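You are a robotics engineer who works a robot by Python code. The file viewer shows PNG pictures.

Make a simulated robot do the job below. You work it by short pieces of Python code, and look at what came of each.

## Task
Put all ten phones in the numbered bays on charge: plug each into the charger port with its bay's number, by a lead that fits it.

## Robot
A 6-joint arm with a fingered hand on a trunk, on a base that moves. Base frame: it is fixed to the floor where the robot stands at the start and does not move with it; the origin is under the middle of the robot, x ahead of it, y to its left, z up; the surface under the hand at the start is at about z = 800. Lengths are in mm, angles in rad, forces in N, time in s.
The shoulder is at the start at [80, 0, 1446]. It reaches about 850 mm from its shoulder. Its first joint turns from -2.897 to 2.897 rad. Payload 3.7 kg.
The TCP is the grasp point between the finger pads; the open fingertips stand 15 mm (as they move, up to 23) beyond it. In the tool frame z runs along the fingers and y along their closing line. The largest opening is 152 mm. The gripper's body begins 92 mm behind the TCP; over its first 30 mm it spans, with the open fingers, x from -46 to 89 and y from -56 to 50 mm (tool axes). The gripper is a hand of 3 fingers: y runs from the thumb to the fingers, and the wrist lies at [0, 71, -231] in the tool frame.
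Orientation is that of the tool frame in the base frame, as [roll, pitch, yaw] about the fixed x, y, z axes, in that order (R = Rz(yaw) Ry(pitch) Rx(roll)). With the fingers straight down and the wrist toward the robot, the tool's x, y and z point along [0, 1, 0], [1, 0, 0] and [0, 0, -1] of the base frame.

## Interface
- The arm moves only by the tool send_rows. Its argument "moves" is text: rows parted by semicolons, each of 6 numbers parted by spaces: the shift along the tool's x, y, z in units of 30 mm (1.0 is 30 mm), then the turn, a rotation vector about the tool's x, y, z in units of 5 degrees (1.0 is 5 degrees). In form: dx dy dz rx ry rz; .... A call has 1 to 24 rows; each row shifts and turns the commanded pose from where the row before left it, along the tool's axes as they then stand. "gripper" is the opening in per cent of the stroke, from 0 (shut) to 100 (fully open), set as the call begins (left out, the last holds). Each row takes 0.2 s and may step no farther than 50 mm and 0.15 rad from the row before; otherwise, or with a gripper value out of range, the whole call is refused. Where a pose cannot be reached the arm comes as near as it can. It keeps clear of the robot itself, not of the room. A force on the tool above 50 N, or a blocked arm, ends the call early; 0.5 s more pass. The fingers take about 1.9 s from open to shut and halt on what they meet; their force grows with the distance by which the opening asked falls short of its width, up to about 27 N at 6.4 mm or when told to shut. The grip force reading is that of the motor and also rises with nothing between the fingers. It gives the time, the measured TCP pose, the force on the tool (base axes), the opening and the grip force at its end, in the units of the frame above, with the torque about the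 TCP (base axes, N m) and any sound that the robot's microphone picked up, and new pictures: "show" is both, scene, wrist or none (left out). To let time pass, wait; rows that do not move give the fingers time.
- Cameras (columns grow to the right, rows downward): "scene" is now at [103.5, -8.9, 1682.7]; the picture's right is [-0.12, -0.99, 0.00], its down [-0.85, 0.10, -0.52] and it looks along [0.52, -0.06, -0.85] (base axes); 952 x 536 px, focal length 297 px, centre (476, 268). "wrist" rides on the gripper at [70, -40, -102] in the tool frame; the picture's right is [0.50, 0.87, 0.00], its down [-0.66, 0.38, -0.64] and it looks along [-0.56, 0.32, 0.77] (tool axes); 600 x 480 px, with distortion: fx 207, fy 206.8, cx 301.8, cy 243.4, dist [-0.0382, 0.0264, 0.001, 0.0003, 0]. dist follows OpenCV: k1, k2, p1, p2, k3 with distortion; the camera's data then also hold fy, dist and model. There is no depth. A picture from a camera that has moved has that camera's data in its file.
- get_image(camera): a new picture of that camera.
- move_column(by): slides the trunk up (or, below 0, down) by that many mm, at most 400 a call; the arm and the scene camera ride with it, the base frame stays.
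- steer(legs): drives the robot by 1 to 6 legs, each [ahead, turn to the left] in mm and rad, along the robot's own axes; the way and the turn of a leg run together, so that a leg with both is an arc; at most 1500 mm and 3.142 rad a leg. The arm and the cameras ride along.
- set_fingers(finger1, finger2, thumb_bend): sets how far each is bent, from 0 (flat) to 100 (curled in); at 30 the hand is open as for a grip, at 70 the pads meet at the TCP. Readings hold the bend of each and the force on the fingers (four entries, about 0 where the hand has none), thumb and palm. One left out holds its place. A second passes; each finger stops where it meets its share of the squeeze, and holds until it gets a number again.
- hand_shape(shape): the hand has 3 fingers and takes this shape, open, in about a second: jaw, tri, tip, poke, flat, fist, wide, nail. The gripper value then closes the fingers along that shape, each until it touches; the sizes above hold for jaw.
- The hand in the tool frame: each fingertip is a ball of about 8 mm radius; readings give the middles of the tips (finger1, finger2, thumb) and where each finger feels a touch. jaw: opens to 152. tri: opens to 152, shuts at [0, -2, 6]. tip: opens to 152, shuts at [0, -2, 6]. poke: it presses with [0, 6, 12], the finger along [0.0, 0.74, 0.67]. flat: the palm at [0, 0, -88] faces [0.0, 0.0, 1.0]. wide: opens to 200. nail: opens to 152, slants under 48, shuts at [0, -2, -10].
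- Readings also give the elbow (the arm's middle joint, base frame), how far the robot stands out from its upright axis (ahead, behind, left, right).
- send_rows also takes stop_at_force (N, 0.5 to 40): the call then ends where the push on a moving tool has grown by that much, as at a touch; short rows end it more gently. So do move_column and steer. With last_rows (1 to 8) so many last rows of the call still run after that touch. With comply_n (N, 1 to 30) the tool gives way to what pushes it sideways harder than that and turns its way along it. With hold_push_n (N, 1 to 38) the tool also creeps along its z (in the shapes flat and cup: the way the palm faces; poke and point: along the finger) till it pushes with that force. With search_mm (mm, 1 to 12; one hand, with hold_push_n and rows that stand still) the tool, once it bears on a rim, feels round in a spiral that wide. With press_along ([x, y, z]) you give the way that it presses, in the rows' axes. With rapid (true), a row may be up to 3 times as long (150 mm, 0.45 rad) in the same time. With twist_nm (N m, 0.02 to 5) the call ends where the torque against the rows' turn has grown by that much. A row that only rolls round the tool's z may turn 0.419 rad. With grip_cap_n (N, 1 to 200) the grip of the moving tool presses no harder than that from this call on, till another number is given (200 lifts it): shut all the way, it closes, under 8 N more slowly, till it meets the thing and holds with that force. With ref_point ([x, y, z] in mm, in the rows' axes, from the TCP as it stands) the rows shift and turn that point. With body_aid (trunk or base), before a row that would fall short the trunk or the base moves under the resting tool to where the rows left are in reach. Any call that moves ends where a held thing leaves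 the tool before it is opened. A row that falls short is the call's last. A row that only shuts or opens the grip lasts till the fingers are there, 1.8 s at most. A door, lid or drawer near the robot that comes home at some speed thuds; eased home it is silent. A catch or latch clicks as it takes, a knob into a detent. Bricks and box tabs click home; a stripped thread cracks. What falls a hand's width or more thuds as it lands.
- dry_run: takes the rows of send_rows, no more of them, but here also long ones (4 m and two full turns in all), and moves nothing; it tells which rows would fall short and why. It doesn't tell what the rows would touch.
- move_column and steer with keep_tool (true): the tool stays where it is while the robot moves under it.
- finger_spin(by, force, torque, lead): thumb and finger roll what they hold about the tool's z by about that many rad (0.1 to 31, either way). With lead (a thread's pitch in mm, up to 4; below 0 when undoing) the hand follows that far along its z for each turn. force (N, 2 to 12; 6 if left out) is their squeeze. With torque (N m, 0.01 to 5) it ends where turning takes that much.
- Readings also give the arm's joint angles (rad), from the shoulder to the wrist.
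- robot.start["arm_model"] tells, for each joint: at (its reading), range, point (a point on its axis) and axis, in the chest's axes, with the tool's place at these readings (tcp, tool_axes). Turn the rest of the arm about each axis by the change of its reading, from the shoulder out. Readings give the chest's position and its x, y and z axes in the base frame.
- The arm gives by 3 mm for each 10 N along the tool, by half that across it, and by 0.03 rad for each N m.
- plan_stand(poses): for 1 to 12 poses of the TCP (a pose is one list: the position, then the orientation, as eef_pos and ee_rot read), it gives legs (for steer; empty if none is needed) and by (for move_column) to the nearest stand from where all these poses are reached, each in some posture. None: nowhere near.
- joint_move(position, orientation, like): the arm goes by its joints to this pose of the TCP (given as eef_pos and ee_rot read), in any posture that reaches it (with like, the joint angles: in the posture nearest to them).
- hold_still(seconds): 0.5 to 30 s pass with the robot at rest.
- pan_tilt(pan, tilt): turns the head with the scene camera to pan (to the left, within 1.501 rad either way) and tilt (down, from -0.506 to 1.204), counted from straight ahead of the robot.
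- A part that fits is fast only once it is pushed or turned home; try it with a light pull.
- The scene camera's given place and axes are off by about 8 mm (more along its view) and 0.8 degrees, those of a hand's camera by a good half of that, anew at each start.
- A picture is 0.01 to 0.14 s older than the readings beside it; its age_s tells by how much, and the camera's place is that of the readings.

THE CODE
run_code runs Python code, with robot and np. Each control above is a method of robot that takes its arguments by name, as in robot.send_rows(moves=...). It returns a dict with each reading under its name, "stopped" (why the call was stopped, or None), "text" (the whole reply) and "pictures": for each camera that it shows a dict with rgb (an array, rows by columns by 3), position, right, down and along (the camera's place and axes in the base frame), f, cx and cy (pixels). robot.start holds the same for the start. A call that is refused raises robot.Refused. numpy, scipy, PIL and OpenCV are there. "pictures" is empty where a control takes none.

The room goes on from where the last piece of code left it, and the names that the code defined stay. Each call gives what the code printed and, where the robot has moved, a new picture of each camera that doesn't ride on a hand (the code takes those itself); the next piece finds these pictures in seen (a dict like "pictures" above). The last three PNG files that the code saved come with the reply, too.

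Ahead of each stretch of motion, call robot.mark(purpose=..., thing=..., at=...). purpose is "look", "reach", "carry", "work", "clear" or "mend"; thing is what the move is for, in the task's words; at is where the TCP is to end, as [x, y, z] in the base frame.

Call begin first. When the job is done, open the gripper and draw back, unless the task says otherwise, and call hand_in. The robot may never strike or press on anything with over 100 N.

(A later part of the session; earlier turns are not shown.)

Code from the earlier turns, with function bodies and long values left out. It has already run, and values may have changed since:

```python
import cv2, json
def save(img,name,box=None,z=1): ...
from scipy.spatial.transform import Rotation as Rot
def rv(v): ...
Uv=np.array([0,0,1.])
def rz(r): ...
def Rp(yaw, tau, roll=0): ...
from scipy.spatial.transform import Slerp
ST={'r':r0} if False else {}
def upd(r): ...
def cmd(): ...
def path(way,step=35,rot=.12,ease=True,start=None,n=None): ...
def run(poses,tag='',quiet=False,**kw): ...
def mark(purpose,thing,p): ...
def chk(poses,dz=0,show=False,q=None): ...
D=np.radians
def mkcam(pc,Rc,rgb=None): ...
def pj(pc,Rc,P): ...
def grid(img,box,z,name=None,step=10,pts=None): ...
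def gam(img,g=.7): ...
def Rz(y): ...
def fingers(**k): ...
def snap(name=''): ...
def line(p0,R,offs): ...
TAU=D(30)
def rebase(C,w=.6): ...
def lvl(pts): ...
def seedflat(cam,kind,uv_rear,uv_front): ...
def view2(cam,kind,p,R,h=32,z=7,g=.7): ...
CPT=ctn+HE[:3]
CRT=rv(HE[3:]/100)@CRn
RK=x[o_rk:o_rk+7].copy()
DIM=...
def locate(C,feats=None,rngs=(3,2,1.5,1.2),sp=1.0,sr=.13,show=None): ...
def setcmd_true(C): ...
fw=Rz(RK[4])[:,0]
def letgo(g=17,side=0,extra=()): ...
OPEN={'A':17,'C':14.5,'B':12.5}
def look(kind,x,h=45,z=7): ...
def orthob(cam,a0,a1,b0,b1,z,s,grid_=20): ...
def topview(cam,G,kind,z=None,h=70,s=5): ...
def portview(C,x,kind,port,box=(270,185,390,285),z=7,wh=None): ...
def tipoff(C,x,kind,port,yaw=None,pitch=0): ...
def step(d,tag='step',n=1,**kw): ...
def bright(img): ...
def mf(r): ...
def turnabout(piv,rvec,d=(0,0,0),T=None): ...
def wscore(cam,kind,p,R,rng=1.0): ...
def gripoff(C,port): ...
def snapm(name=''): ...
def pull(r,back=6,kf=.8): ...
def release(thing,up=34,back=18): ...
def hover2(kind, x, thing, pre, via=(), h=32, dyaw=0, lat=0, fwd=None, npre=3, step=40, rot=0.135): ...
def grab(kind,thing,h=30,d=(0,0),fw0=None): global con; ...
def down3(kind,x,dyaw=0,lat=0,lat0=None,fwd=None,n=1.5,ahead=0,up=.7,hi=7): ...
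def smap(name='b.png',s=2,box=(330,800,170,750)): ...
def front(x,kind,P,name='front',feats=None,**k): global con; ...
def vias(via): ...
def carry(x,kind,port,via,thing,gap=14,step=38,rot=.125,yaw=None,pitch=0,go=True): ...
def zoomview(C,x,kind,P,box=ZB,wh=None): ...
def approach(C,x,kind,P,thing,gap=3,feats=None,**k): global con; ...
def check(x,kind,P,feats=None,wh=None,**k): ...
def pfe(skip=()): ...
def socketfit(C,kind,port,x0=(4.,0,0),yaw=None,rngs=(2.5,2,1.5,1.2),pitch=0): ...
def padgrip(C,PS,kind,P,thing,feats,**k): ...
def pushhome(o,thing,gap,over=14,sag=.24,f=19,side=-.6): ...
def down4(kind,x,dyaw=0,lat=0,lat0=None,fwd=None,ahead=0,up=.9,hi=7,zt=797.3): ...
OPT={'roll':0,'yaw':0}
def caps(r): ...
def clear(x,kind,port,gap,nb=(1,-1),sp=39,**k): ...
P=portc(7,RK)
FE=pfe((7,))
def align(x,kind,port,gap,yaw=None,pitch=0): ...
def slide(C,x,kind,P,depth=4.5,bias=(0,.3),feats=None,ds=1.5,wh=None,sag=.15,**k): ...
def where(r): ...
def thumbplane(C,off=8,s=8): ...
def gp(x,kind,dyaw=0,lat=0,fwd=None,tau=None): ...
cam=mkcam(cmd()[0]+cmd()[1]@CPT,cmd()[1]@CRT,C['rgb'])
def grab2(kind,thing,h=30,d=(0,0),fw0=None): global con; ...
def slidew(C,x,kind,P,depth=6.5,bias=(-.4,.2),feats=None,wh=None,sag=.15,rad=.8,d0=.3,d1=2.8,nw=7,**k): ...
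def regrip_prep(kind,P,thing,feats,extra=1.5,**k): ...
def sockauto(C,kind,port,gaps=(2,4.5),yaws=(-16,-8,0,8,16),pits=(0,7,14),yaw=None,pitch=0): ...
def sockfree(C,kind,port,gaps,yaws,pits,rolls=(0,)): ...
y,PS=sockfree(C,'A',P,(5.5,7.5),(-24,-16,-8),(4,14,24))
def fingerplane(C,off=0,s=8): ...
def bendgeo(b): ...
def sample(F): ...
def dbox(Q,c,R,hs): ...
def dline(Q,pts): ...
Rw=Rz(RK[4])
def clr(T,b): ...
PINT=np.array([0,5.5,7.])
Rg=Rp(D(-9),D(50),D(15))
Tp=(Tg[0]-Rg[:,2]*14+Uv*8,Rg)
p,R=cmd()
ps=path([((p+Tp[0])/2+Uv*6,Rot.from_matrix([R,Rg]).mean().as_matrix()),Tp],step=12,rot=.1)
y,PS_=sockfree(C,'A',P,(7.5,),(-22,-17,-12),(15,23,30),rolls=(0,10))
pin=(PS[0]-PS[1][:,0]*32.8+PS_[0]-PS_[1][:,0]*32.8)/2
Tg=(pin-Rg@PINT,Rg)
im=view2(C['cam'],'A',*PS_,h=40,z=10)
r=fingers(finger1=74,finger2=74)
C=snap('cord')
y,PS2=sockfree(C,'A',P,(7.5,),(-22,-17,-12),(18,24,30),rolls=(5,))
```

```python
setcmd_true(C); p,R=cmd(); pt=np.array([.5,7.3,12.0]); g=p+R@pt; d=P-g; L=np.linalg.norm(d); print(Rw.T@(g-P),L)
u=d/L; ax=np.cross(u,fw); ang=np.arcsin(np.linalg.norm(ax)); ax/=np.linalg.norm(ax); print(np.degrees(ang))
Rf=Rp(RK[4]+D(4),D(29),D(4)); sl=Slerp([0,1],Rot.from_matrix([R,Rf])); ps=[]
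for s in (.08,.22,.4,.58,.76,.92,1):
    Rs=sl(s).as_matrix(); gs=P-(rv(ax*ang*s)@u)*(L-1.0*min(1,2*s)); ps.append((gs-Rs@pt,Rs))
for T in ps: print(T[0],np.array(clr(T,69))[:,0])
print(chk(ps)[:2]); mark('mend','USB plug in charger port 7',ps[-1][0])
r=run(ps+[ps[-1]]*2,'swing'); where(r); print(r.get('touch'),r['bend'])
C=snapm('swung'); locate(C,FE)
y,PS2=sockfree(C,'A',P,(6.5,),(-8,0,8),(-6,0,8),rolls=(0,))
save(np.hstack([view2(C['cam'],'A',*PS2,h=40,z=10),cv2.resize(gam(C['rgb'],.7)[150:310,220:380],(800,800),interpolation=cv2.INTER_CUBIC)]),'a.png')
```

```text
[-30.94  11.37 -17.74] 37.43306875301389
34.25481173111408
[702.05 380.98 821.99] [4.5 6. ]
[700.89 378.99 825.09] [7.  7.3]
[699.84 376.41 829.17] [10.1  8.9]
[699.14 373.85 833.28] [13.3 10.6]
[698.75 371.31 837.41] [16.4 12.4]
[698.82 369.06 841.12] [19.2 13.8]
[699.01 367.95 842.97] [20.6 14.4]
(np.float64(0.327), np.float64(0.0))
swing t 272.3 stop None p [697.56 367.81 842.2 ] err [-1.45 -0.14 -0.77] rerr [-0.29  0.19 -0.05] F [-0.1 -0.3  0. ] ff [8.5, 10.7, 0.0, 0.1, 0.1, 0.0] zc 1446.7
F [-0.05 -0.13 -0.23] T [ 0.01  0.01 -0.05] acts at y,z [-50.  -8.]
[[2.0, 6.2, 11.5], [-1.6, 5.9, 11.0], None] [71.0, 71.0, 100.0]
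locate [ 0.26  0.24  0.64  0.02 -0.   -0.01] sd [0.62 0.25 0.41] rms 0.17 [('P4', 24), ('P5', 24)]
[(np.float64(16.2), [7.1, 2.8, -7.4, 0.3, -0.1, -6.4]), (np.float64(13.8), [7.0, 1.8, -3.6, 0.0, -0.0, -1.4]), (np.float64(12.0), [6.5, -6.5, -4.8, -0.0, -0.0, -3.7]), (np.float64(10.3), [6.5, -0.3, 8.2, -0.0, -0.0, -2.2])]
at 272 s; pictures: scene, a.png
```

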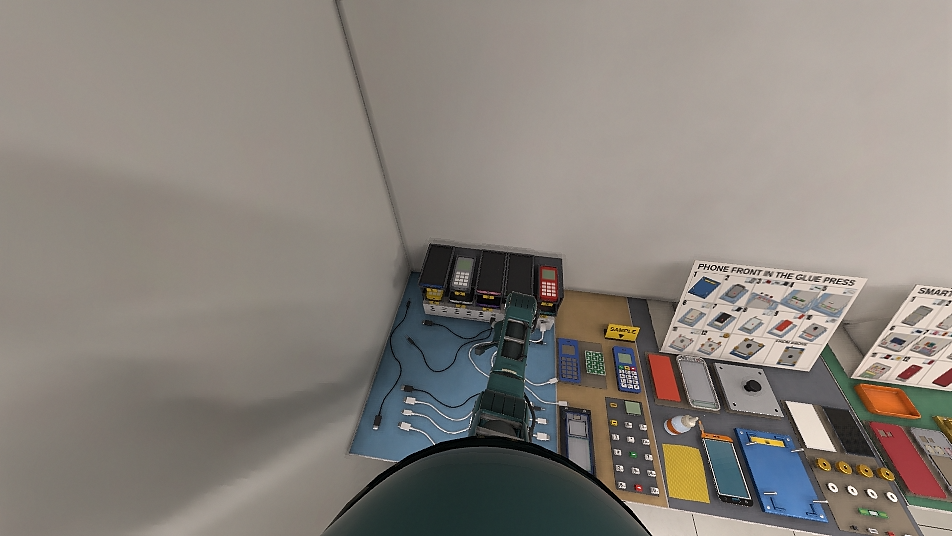

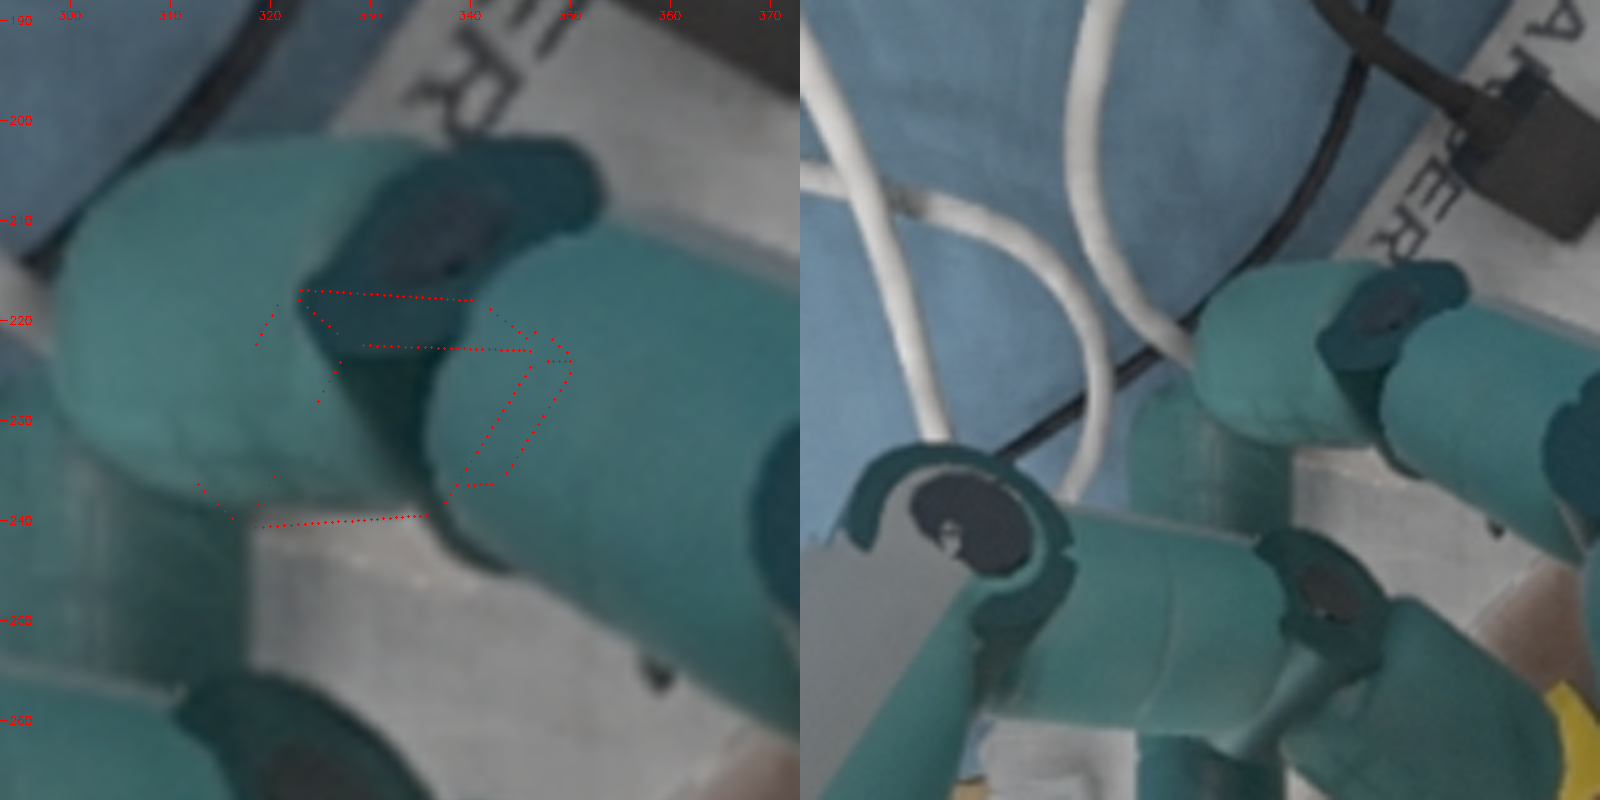

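```python
p,R=cmd(); Rl=Rp(D(14),D(26)); tgt=np.array([640,560,812.]); mark('mend','USB plug of a white lead',tgt)
ps=path([(p-fw*14+Uv*16,R),(np.array([668,420,895.]),Rp(D(6),D(32))),(np.array([655,535,885.]),Rp(D(12),D(31))),(tgt+[1,0,30],Rl),(tgt+[0,0,10],Rl)],step=34,rot=.125); print(len(ps),chk(ps)[:2])
r=run(ps,'over'); print(r.get('touch'))
r=run(line(tgt,Rl,[(0,0,6),(0,0,3),(0,0,0),(0,0,-3)]),'lay',stop_at_force=2)
C=snap('laid'); save(cv2.resize(gam(C['rgb'],.7),(1000,800),interpolation=cv2.INTER_CUBIC),'a.png'); S=smap(box=(380,800,130,700))
```

```text
10 (np.float64(0.125), np.float64(0.0))
over t 274.8 stop None p [641.01 560.53 822.9 ] err [1.01 0.53 0.9 ] rerr [-0.06 -0.   -0.31] F [ 0.07 -0.56  0.5 ] ff [8.0, 9.7, 0.0, 0.1, 0.1, 0.0] zc 1446.7
[[2.3, 6.1, 11.3], [-1.1, 6.7, 11.3], None]
lay t 276.1 stop stopped in row 4: the force on the tool changed by as much as was asked; the commanded pose now lies on the row's line, as far along as the tool got p [640.23 560.5  812.2 ] err [0. 0. 0.] rerr [0. 0. 0.] F [ 0.05 -0.92 -0.3 ] ff [8.7, 9.9, 0.0, 0.1, 0.0, 0.1] zc 1446.7
at 276 s; pictures: scene, a.png, b.png
```

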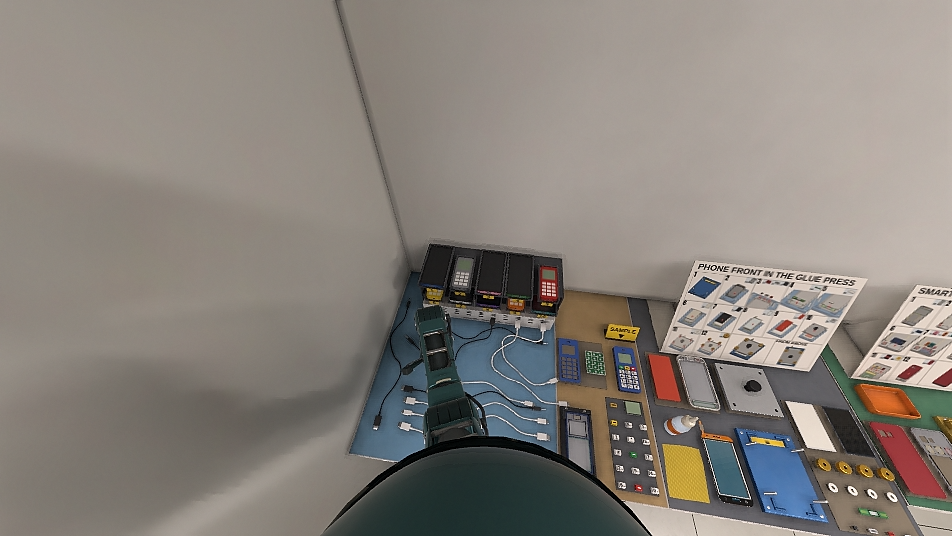

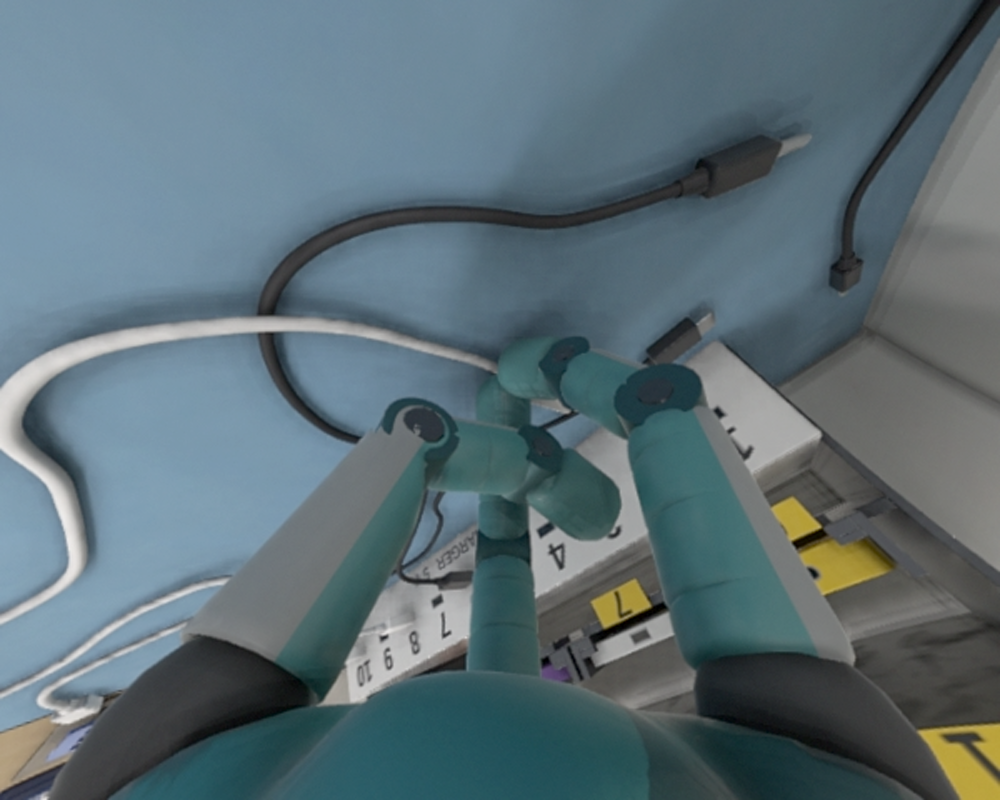

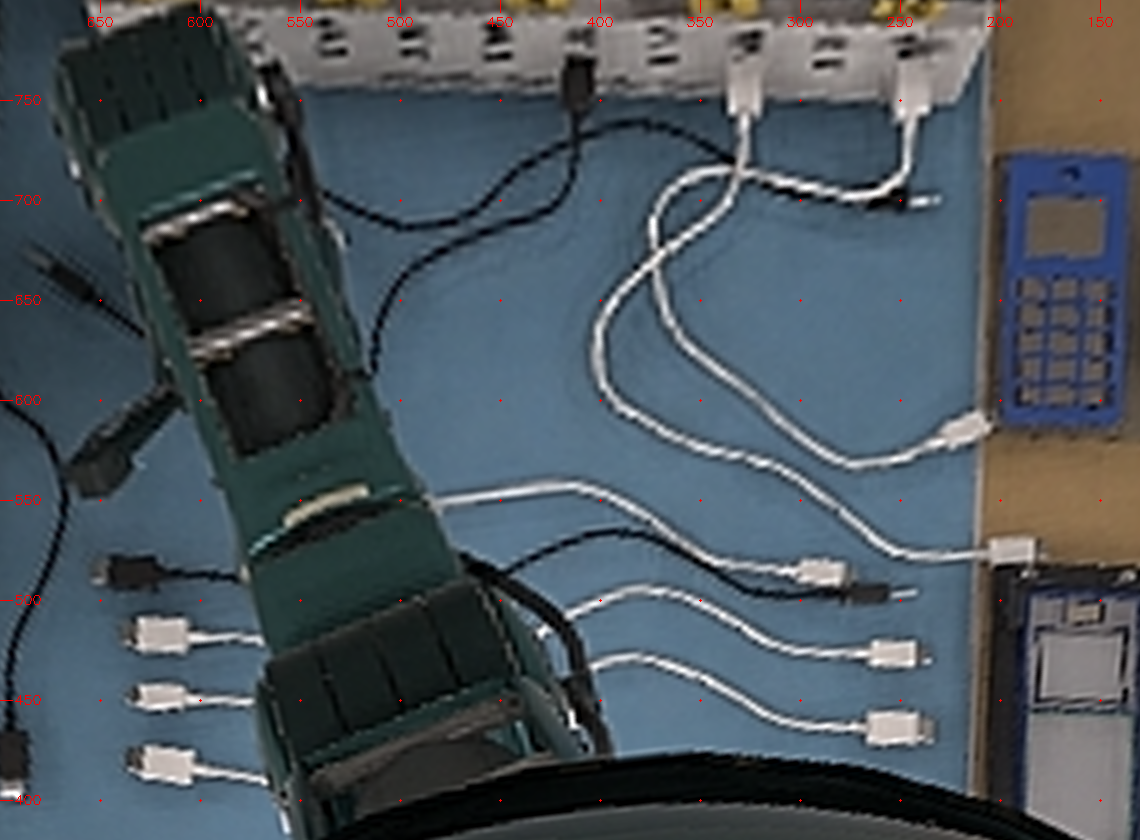

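```python
p,R=cmd(); xg=np.array([680,568,D(10)]); G=gp(xg,'A',0,0,18); mark('reach','USB plug of a white lead',G[0])
ps=[(p+[0,0,.6],R),(p+[0,0,4],R)]+path([(p+[4,1,17],R),(G[0]+[0,0,34],G[1])],step=9,start=(p+[0,0,4],R))
r=run(ps,'hover',gripper=17); fingers(thumb_bend=100)
def shot(kind='A',box=(250,160,370,260)):
    global cam
    C=snap('hover'); rebase(C,.5); cam=mkcam(cmd()[0]+cmd()[1]@CPT,cmd()[1]@CRT,C['rgb']); C['cam']=cam
    save(np.hstack([grid(gam(C['rgb'],.7),box,7),topview(cam,cmd(),kind)]),'a.png'); return C
C=shot()
```

```text
hover t 278.0 stop None p [661.62 563.81 830.8 ] err [-0.66 -1.06  1.2 ] rerr [-0.12  0.03  0.14] F [-0.16  0.12  0.4 ] ff [0.1, 0.0, 0.0, 0.0, 0.0, 0.0] zc 1446.7
fingers None [69.0, 69.0, 95.0] [(20.7, -10.7), (21.9, -10.1), (-24.5, -35.5)] [0.0, 0.1, 0.0, 0.0, 0.0, 0.1]
at 279 s; pictures: scene, a.png
```

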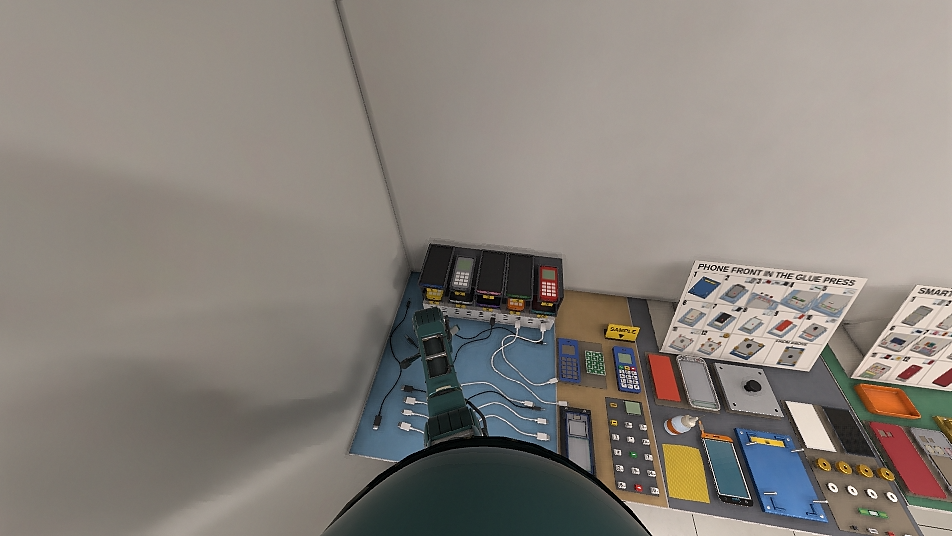

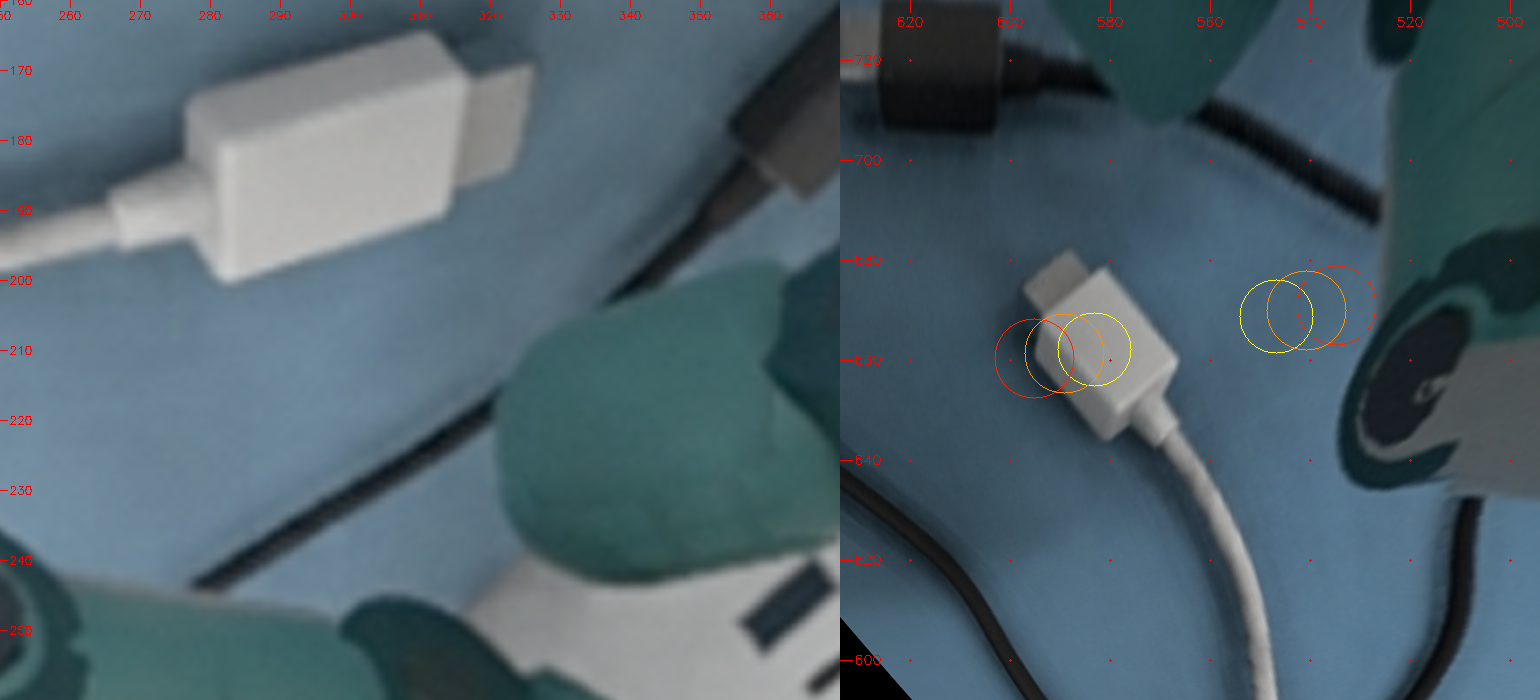

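```python
x5=look('A',seedflat(cam,'A',(282,190.5),(315.5,180.5))); mark('reach','USB plug of a white lead',gp(x5,'A',0,0,18)[0])
G=gp(x5,'A',0,0,18); run(path([(G[0]+[0,0,17],G[1])],step=14,rot=.13),'over'); x5=look('A',x5)
ok=down4('A',x5,0,0,None,18,up=1.0)
if ok: x=grab2('A','USB plug of a white lead',h=26,d=(0,0),fw0=17.5)
```

```text
plug [669.22 588.51] 39.0 shift [ 0.38 -0.91] 0.86 163 167
over t 280.6 stop None p [655.01 578.65 812.8 ] err [-0.21  1.45  0.2 ] rerr [0.02 0.15 0.07] F [-0.45 -0.41 -0.6 ] ff [0.1, 0.0, 0.0, 0.0, 0.0, 0.0] zc 1446.7
plug [669.83 588.52] 39.0 shift [0.61 0.  ] 0.76 122 162
{'a touch in row 5; it went on from row 7': ''}
touch t 283.8 stop None p [654.8  576.41 798.  ] err [-1.05 -0.77  3.5 ] rerr [-0.15  0.01  0.23] F [0.  0.  0.4] ff [0.0, 0.0, 0.0, 0.0, 0.0, 0.0] zc 1446.7
z 797.8 ok True []
fingers None [71.0, 71.0, 100.0] [(15.9, -10.0), (17.0, -8.1), (-29.3, -41.0)] [14.0, 17.3, 0.0, 0.0, 0.0, 0.0]
closed [array([ 2. , 13.7, 12.7]), array([  3.2, -14.8,  11.2])] [-0.06  0.08  3.32]
lift t 286.1 stop None p [654.57 578.74 822.9 ] err [-1.28  1.55  2.4 ] rerr [-0.2  -0.03  0.05] F [-0.4   0.31  0.1 ] ff [14.5, 14.6, 0.0, 0.0, 0.0, 0.1] zc 1446.7
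[array([ 2. , 13.7, 12.7]), array([  3.2, -14.8,  11.2])] [array([6.5, 6.9, 6.6]), array([ 7.6, -8.8,  7. ])]
con [ 7.03 -0.75  6.83]
[(25.4, [17.3, -0.4, 6.5, 1.7, -3.7, -0.1]), (25.4, [17.3, -0.4, 6.5, 1.7, -3.8, -0.1]), (25.4, [17.3, -0.4, 6.5, 1.7, -3.8, -0.1])]
held [17.31 -0.44  6.49  1.7  -3.78 -0.1   1.  ] rms 0.35 n 65 sd [0.56 0.36 0.35 0.79 0.62 1.23] contact in plug [-10.3  -0.   -0.3]
at 286 s; pictures: scene, b.png, a.png
```

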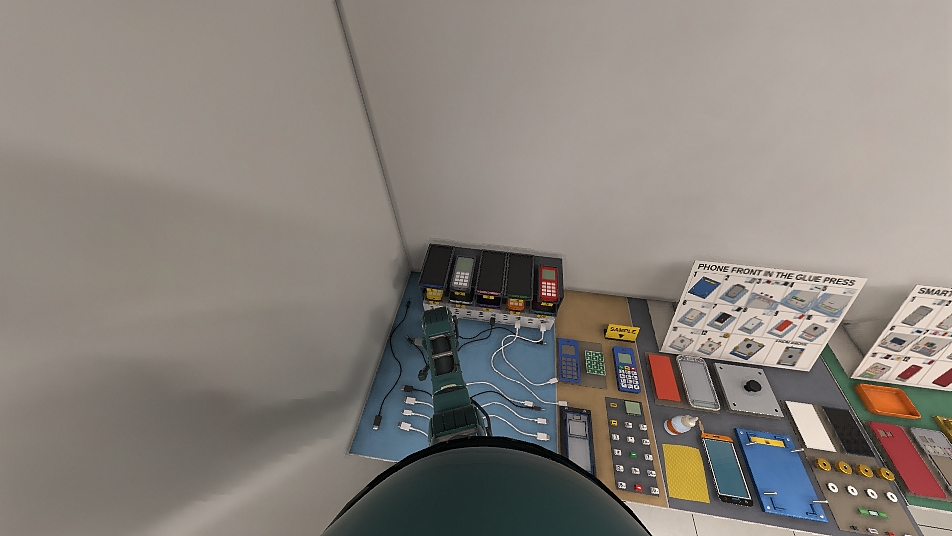

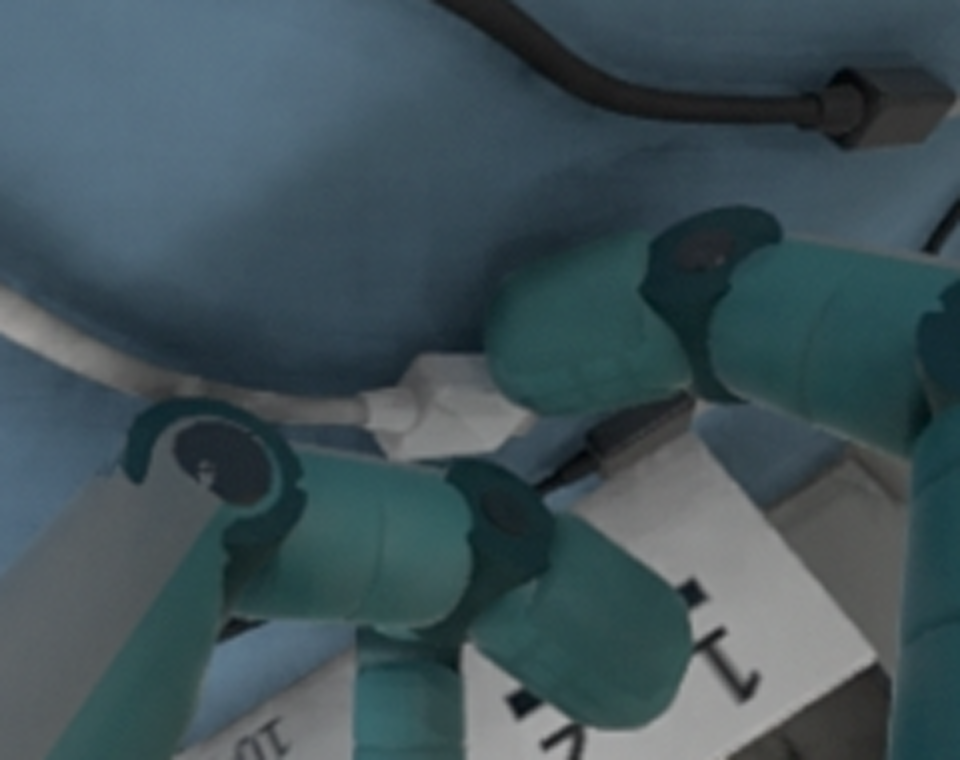

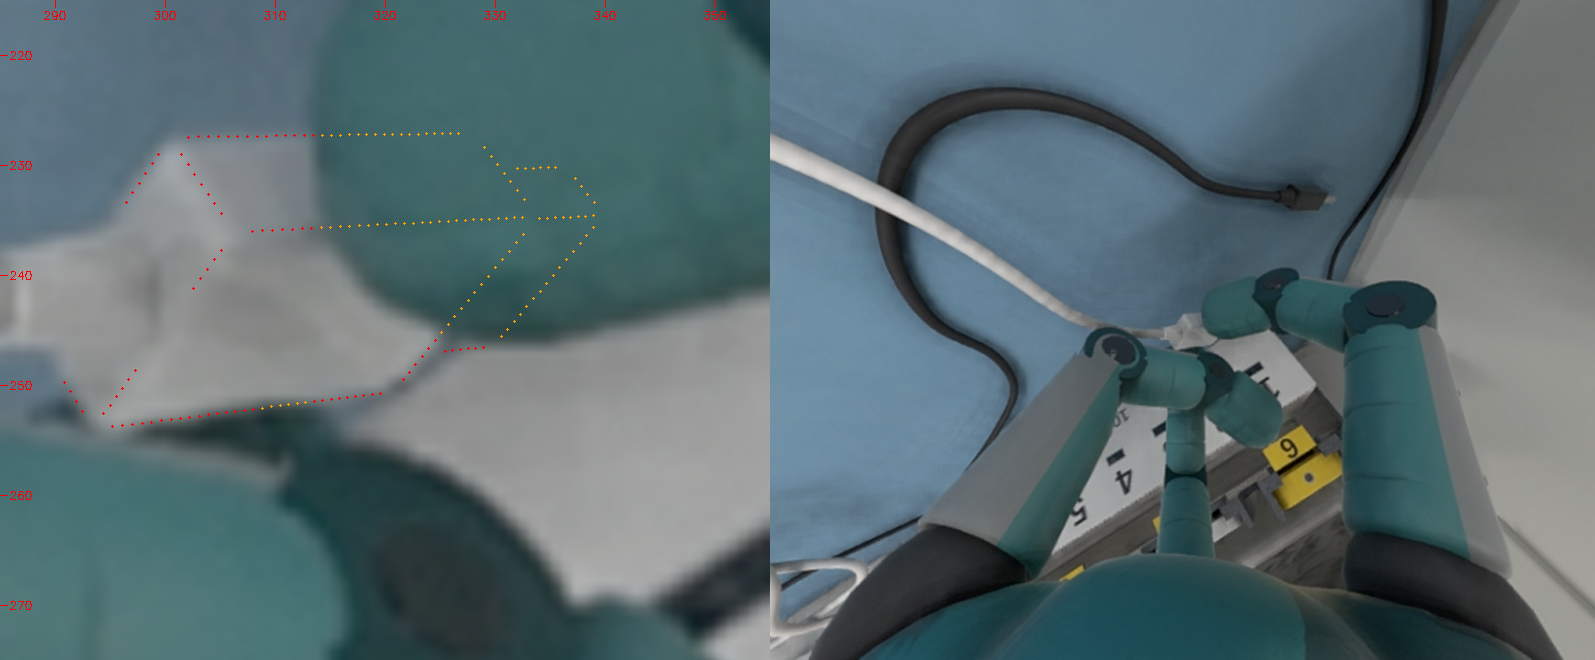

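```python
OPT.update(roll=0,yaw=0,pitch=0)
via=[((655,600,870),40,36),((652,600,930),36,41),((645,490,962),16,45),((650,390,925),0,40),((668,371,860),-1,35)]
r=carry(x,'A',P,via,'USB plug to charger port 7')
x,C=front(x,'A',P,feats=FE); cl=clear(x,'A',P,-3.5)
if min(cl[0][0],cl[1][0])>-.5 and abs(x[5])<5 and abs(x[3])<5:
    x,C=approach(C,x,'A',P,'USB plug into charger port 7',gap=3,feats=FE)
    x3,C=slidew(C,x,'A',P,feats=FE,depth=7.5,bias=(0,.2))
```

```text
rows 14 (np.float64(0.126), np.float64(0.0)) [707.94 370.66 828.45]
carry t 289.4 stop None p [706.34 370.51 832.6 ] err [-1.6  -0.15  4.15] rerr [-0.05 -0.06  0.02] F [-0.02  0.14  0.  ] ff [14.5, 14.5, 0.0, 0.0, 0.0, 0.0] zc 1446.7
held [17.41 -0.56  6.47  0.9  -3.65  0.51  1.01] rms 0.47 n 62 sd [0.71 0.4  0.39 1.14 1.   1.35] contact in plug [-10.   -0.   -0.7]
locate [-0.71  0.51  1.58  0.01 -0.01  0.02] sd [0.59 0.2  0.32] rms 0.28 [('P4', 24), ('P5', 24)]
tip-port (fwd,left,up) [-15.57   0.75   4.85] angle (roll,-pitch,yaw) [ 0.61 -0.21 -0.75]
clearance (neighbour, face) left,right [(np.float64(2.1), np.float64(6.6)), (np.float64(2.4), np.float64(7.2))]
held [17.92 -0.46  6.48  1.9  -2.56 -0.23  1.01] rms 0.43 n 61 sd [0.57 0.35 0.35 0.72 0.61 1.33] contact in plug [-10.3  -0.   -0.5]
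locate [ 1.04  0.03 -0.79  0.07  0.   -0.01] sd [0.24 0.13 0.14] rms 0.22 [('P4', 14), ('P5', 24), ('P9', 14)]
tip-port (fwd,left,up) [-0.57  0.37 -1.39] angle (roll,-pitch,yaw) [-0.31 -0.74  0.6 ]
slide t 293.6 stop None p [723.79 370.67 828.3 ] err [-5.31  0.58 -1.32] rerr [ 0.14  0.24 -0.02] F [-8.13 -0.54  0.9 ] ff [16.7, 18.1, 0.0, 0.0, 0.0, 0.0] zc 1446.6
F [-7.44 -1.29  0.45] T [ 0.02 -0.04  0.  ] acts at y,z [0. 5.]
locate [ 0.58 -0.13 -0.22  0.11 -0.    0.05] sd [0.27 0.18 0.16] rms 0.48 [('P4', 10), ('P5', 24), ('P9', 14)]
held [17.56 -0.44  6.69  2.15 -2.81 -0.62  1.01] rms 0.37 n 68 sd [0.56 0.35 0.34 0.75 0.62 1.06] contact in plug [-10.   -0.   -0.7]
tip-port (fwd,left,up) [ 3.01 -0.13  0.16] angle (roll,-pitch,yaw) [-1.03 -0.77  1.32]
force [-7.44 -1.29  0.45] None
[array([7.8, 6.8, 6. ]), array([ 8.4, -9.4,  6.6])]
at 294 s; pictures: scene, a.png
```

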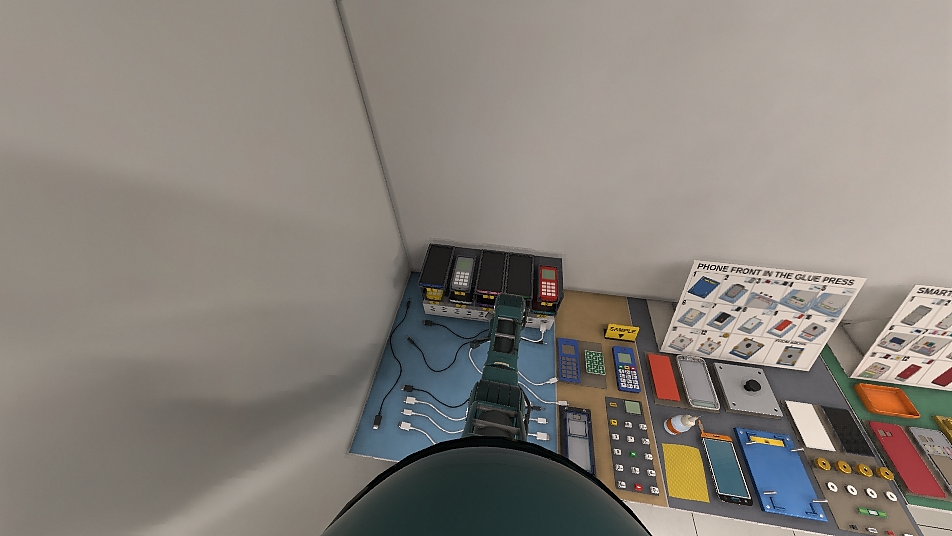

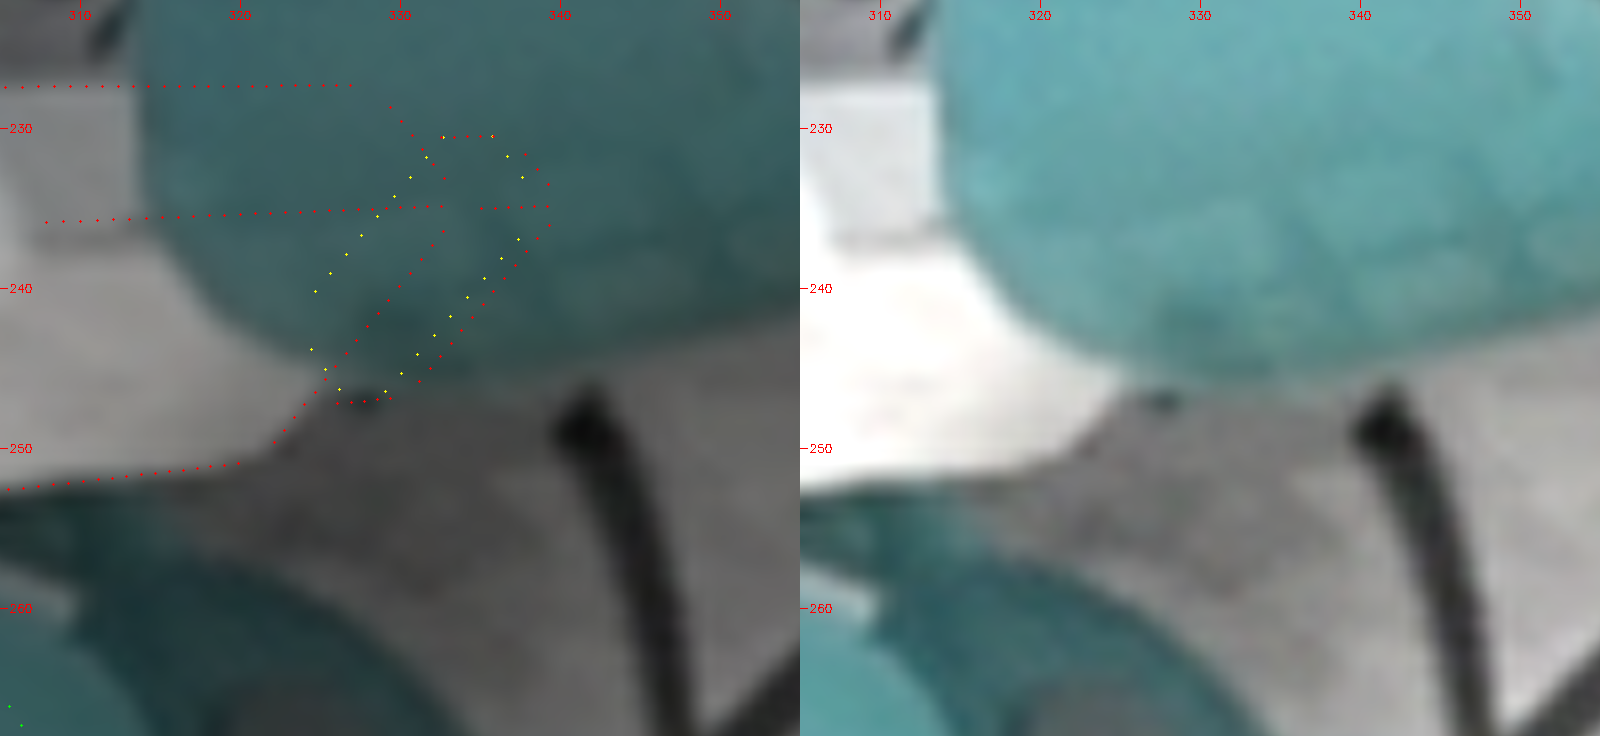

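```python
p,R=cmd()
r=run(line(p,R,[(1.5,-.7,.5),(3,-.8,.8),(4.5,-.8,1.1),(6,-.8,1.4),(6,-.8,1.4),(6,-.8,1.4)]),'deeper'); where(r)
x3,C=check(x3,'A',P,FE); print(lvl(r['touch']))
```

```text
deeper t 294.9 stop None p [729.74 369.87 829.7 ] err [-5.36  0.57 -1.32] rerr [ 0.02  0.3  -0.02] F [-9.06  0.05 -0.2 ] ff [18.0, 17.2, 0.1, 0.0, 0.0, 0.0] zc 1446.6
F [-9.02  0.15  0.35] T [-0.05 -0.06 -0.01] acts at y,z [-1.  7.]
locate [-0.53 -0.45 -0.24  0.03 -0.   -0.  ] sd [0.22 0.13 0.15] rms 0.2 [('P4', 5), ('P5', 24), ('P9', 16)]
held [14.69 -0.38  6.43  3.78 -6.22 -0.19  1.  ] rms 0.45 n 64 sd [0.56 0.34 0.35 0.93 0.74 1.14] contact in plug [-7.1  0.  -0.7]
tip-port (fwd,left,up) [5.   0.07 0.22] angle (roll,-pitch,yaw) [-0.84  2.72  2.98]
force [-9.02  0.15  0.35] None
[array([6.7, 6.5, 7.7]), array([ 7. , -9.1,  6.9])]
at 295 s; pictures: scene, a.png
```

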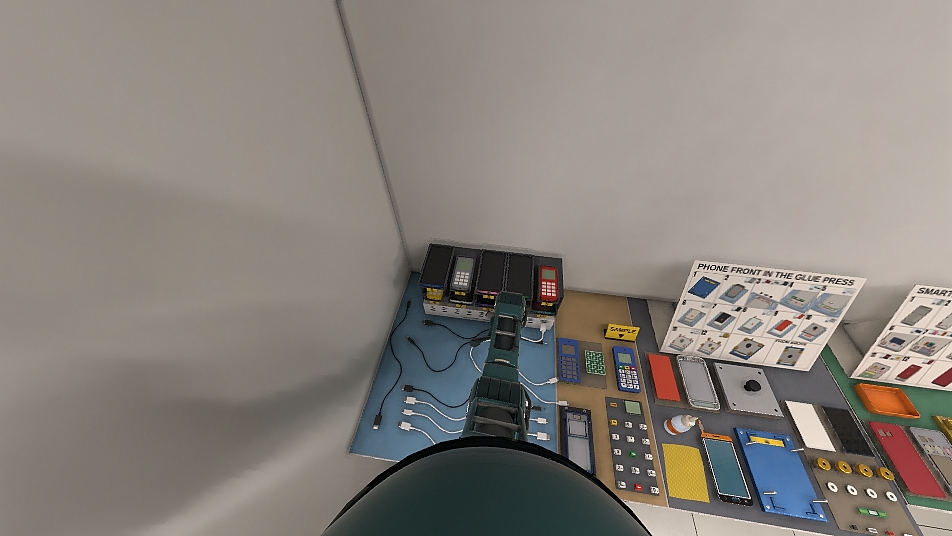

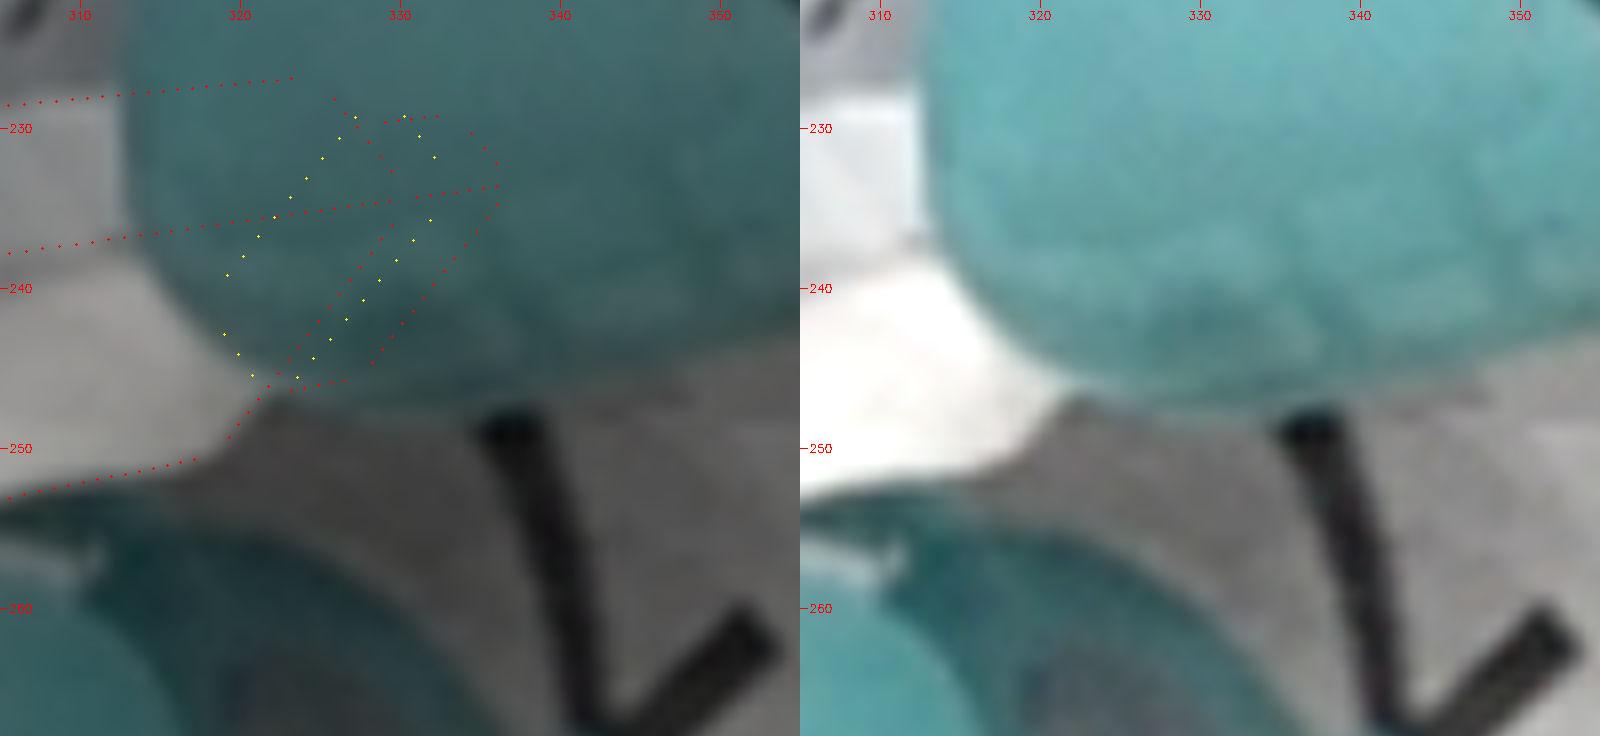

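```python
BO={'A':61.8,'C':63,'B':64}
def regrip_prep(kind,P,thing,feats,gaps=(3,5.5),**k):
    r=ST['r']; F=mf(r); p,R=cmd(); Rw=Rz(RK[4]); lat=Rw@[0,F[1]*.5,F[2]*.5+F[0]*.12]
    mark('clear',thing,p+[-15,0,29]); run([(p+lat+Rw@[F[0]*.58,0,0],R)],'unload',quiet=True)
    letgo(OPEN[kind]); b=BO[kind]; r=fingers(finger1=b,finger2=b,thumb_bend=100)
    if max(r['bend'][:2])>b+1.7: r=upd(robot.hold_still(seconds=.6)); print(r['bend'],rz(r))
    C=snap('hang'); locate(C,feats); y,PS=sockauto(C,kind,P,gaps=gaps,yaws=(-10,-4,3),pits=(1,6),**k); return C,y,PS
def padpose2(PS,kind,P,back=None,yaw=None,pitch=0,share=.35):
    back={'A':15,'C':14,'B':13}[kind] if back is None else back
    Rw=Rz(RK[4] if yaw is None else yaw); R=Rp(RK[4] if yaw is None else yaw,TAU); rho=(DIM[kind][1]/2+6.8)/.866
    g=Rw.T@(PS[0]-PS[1][:,0]*back-P); g[1]*=share; g[2]=min(g[2],-.3)
    return P+Rw@g-R@np.array([0,rho/2,7.3]),R
def padgrip(C,PS,kind,P,thing,feats,b=70,**k):
    setcmd_true(C); G=padpose2(PS,kind,P,yaw=k.get('yaw')); mark('reach',thing,G[0])
    r=run(path([(G[0]+[0,0,12],G[1]),G],step=10),'to pads')
    C=snap('pads'); locate(C,feats); e=C['T'][0]-G[0]; print('landing',e,r['finger forces'][:2])
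    if max(r['finger forces'][:2])>.5 or abs(e[1])>1.6 or e[2]>1.2:
        setcmd_true(C); r=run([(G[0],G[1])],'trim')
        if max(r['finger forces'][:2])>.5: return C,None
    r=fingers(finger1=b,finger2=b); t=r.get('touch'); print(t and lvl(t),mf(r))
    C=snap('pads'); locate(C,feats)
    if not t or t[0] is None or t[1] is None: return C,None
    o=gripoff(C,P); print('grip',o); return C,o
C,y,PS=regrip_prep('A',P,'USB plug in charger port 7',FE)
```

```text
let go t 297.1 stop None p [717.66 368.96 858.  ] err [-0.2  -0.7  -1.12] rerr [0.08 0.07 0.04] F [ 0.8  -0.11 -0.5 ] ff [0.0, 0.0, 0.0, 0.0, 0.0, 0.1] zc 1445.9
fingers None [64.0, 65.0, 98.0] [(22.1, 3.0), (21.0, 3.1), (-26.4, -36.1)] [0.0, 0.0, 0.1, 0.0, 0.0, 0.0]
[61.0, 61.0, 99.0] [(25.8, 6.0), (25.9, 6.2), (-30.1, -39.6)]
locate [ 0.03 -0.08 -0.17 -0.    0.   -0.  ] sd [0.61 0.2  0.47] rms 0.1 [('P4', 10), ('P5', 24)]
[(np.float64(95.6), [3.3, 6.0, -0.7, -0.0, 0.1, 0.1]), (np.float64(95.6), [3.4, 5.1, -1.4, -0.0, 0.1, 0.1]), (np.float64(94.1), [3.5, 4.5, -1.4, -0.1, 0.1, -1.5])]
at 299 s; pictures: scene, a.png
```

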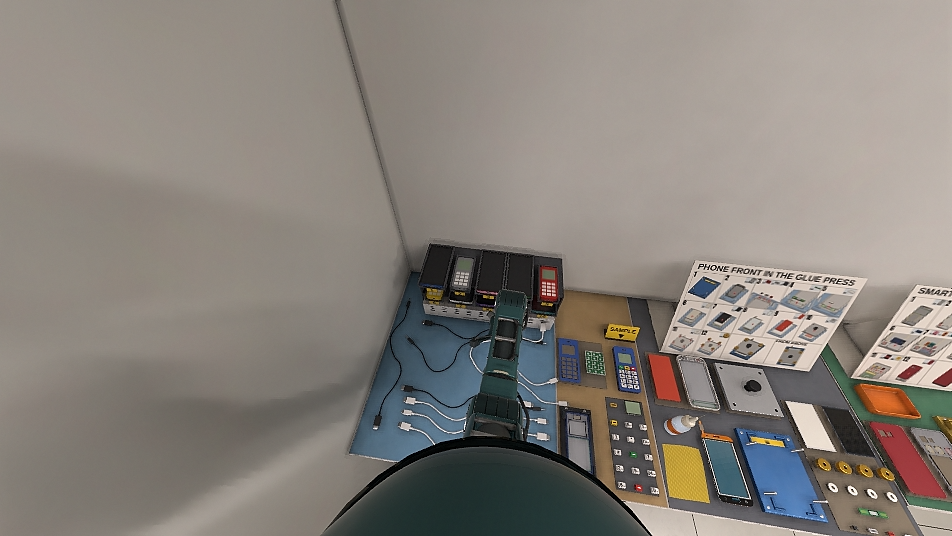

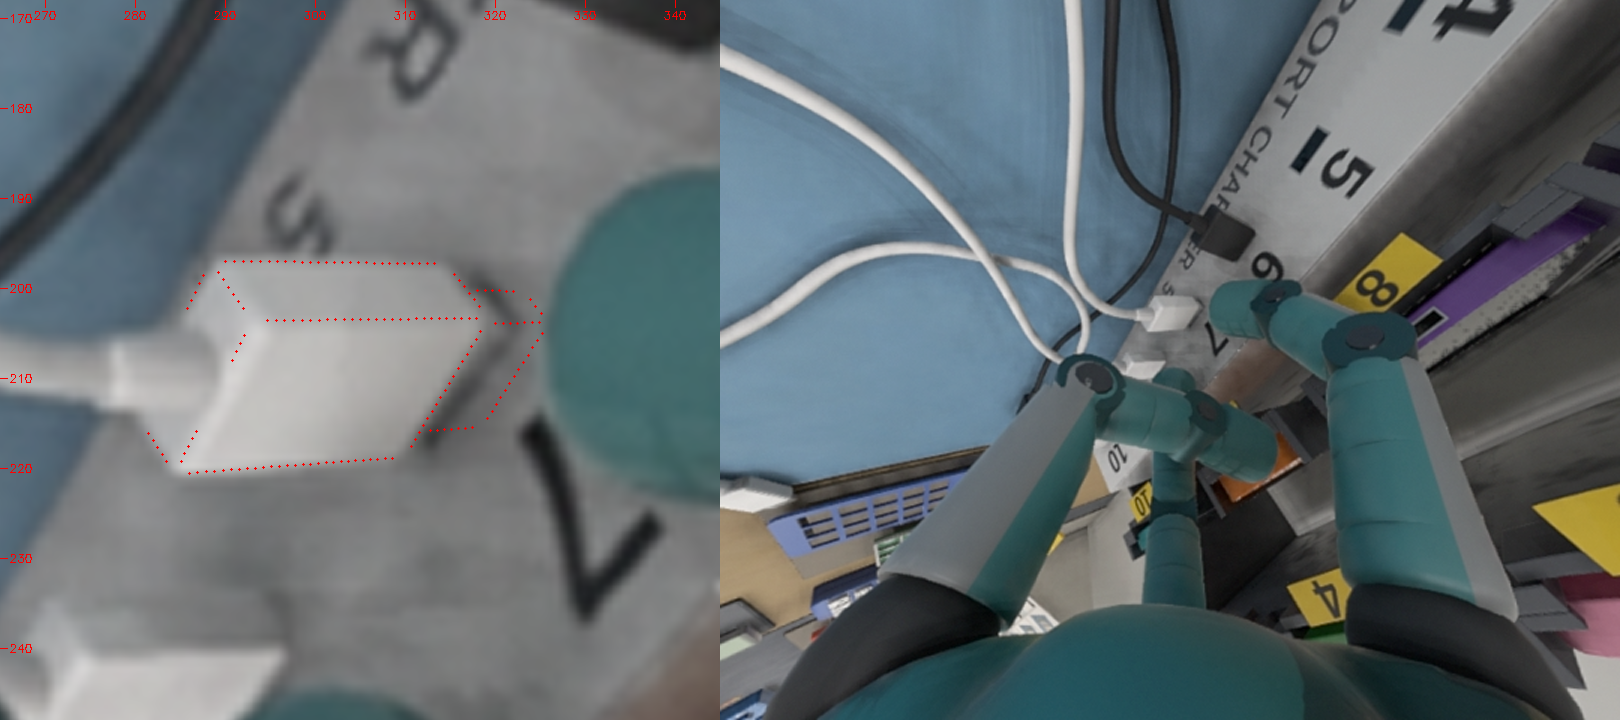

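```python
BO['A']=62.7; fingers(finger1=62.7,finger2=62.7)
C,o=padgrip(C,PS,'A',P,'USB plug in charger port 7',FE)
if o is not None and abs(o[1])<4 and abs(o[2])<4:
    r=pushhome(o,'push the USB plug home in port 7',y[0],side=0,sag=.28); where(r)
C=snapm('pushed'); locate(C,FE); y2,PS2=sockauto(C,'A',P,gaps=(0,2),yaws=(-3,3),pits=(0,6))
```

```text
fingers None [62.0, 62.0, 100.0] [(23.7, 6.3), (23.7, 5.9), (-29.2, -40.1)] [0.0, 0.0, 0.0, 0.0, 0.0, 0.0]
to pads t 300.8 stop None p [718.8  368.97 838.3 ] err [0.4  0.05 0.44] rerr [-0.06 -0.06 -0.01] F [-0.1  0.2  0. ] ff [0.0, 0.0, 0.1, 0.1, 0.0, 0.0] zc 1445.5
locate [-0.34 -0.08  0.08 -0.    0.    0.01] sd [0.62 0.21 0.41] rms 0.12 [('P4', 15), ('P5', 24)]
landing [-0.97  0.25  0.24] [0.0, 0.0]
fingers None [65.0, 64.0, 100.0] [(16.4, 9.3), (16.4, 10.8), (-29.2, -40.1)] [7.6, 7.7, 0.0, 0.0, 0.0, 0.1]
[array([11.4,  8.1, -3.8]), array([11.4, -8.2, -4.6])] [-0.68  0.03  0.73]
locate [-0.45 -0.14 -0.01 -0.01  0.    0.01] sd [0.63 0.21 0.42] rms 0.14 [('P4', 16), ('P5', 24)]
grip [-19.14  -0.64  -2.06]
{'heard': 'snap'}
push t 303.6 stop None p [724.66 368.86 842.7 ] err [-11.03  -0.53  -1.42] rerr [0.01 1.15 0.1 ] F [-17.03   1.03  -0.8 ] ff [13.0, 11.9, 0.0, 0.0, 0.0, 0.1] zc 1445.6
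heard snap [-17.03   1.03  -0.8 ] [array([10.5,  7.8, -5.4]), array([12.1, -7.7, -6. ])]
F [-17.03   1.03  -0.8 ] T [-0.    0.13  0.02] acts at y,z [ 1. -8.]
locate [ 0.07  0.56  0.35  0.01 -0.    0.  ] sd [0.57 0.21 0.44] rms 0.14 [('P4', 9), ('P5', 24)]
[(np.float64(34.7), [2.7, -6.7, 4.8, -0.0, 0.0, 5.2]), (np.float64(34.5), [-1.6, -0.4, 13.4, -0.2, 0.1, -0.5]), (np.float64(32.9), [-0.2, 9.0, 8.1, -0.0, 0.1, -7.3])]
at 304 s; pictures: scene, a.png
```

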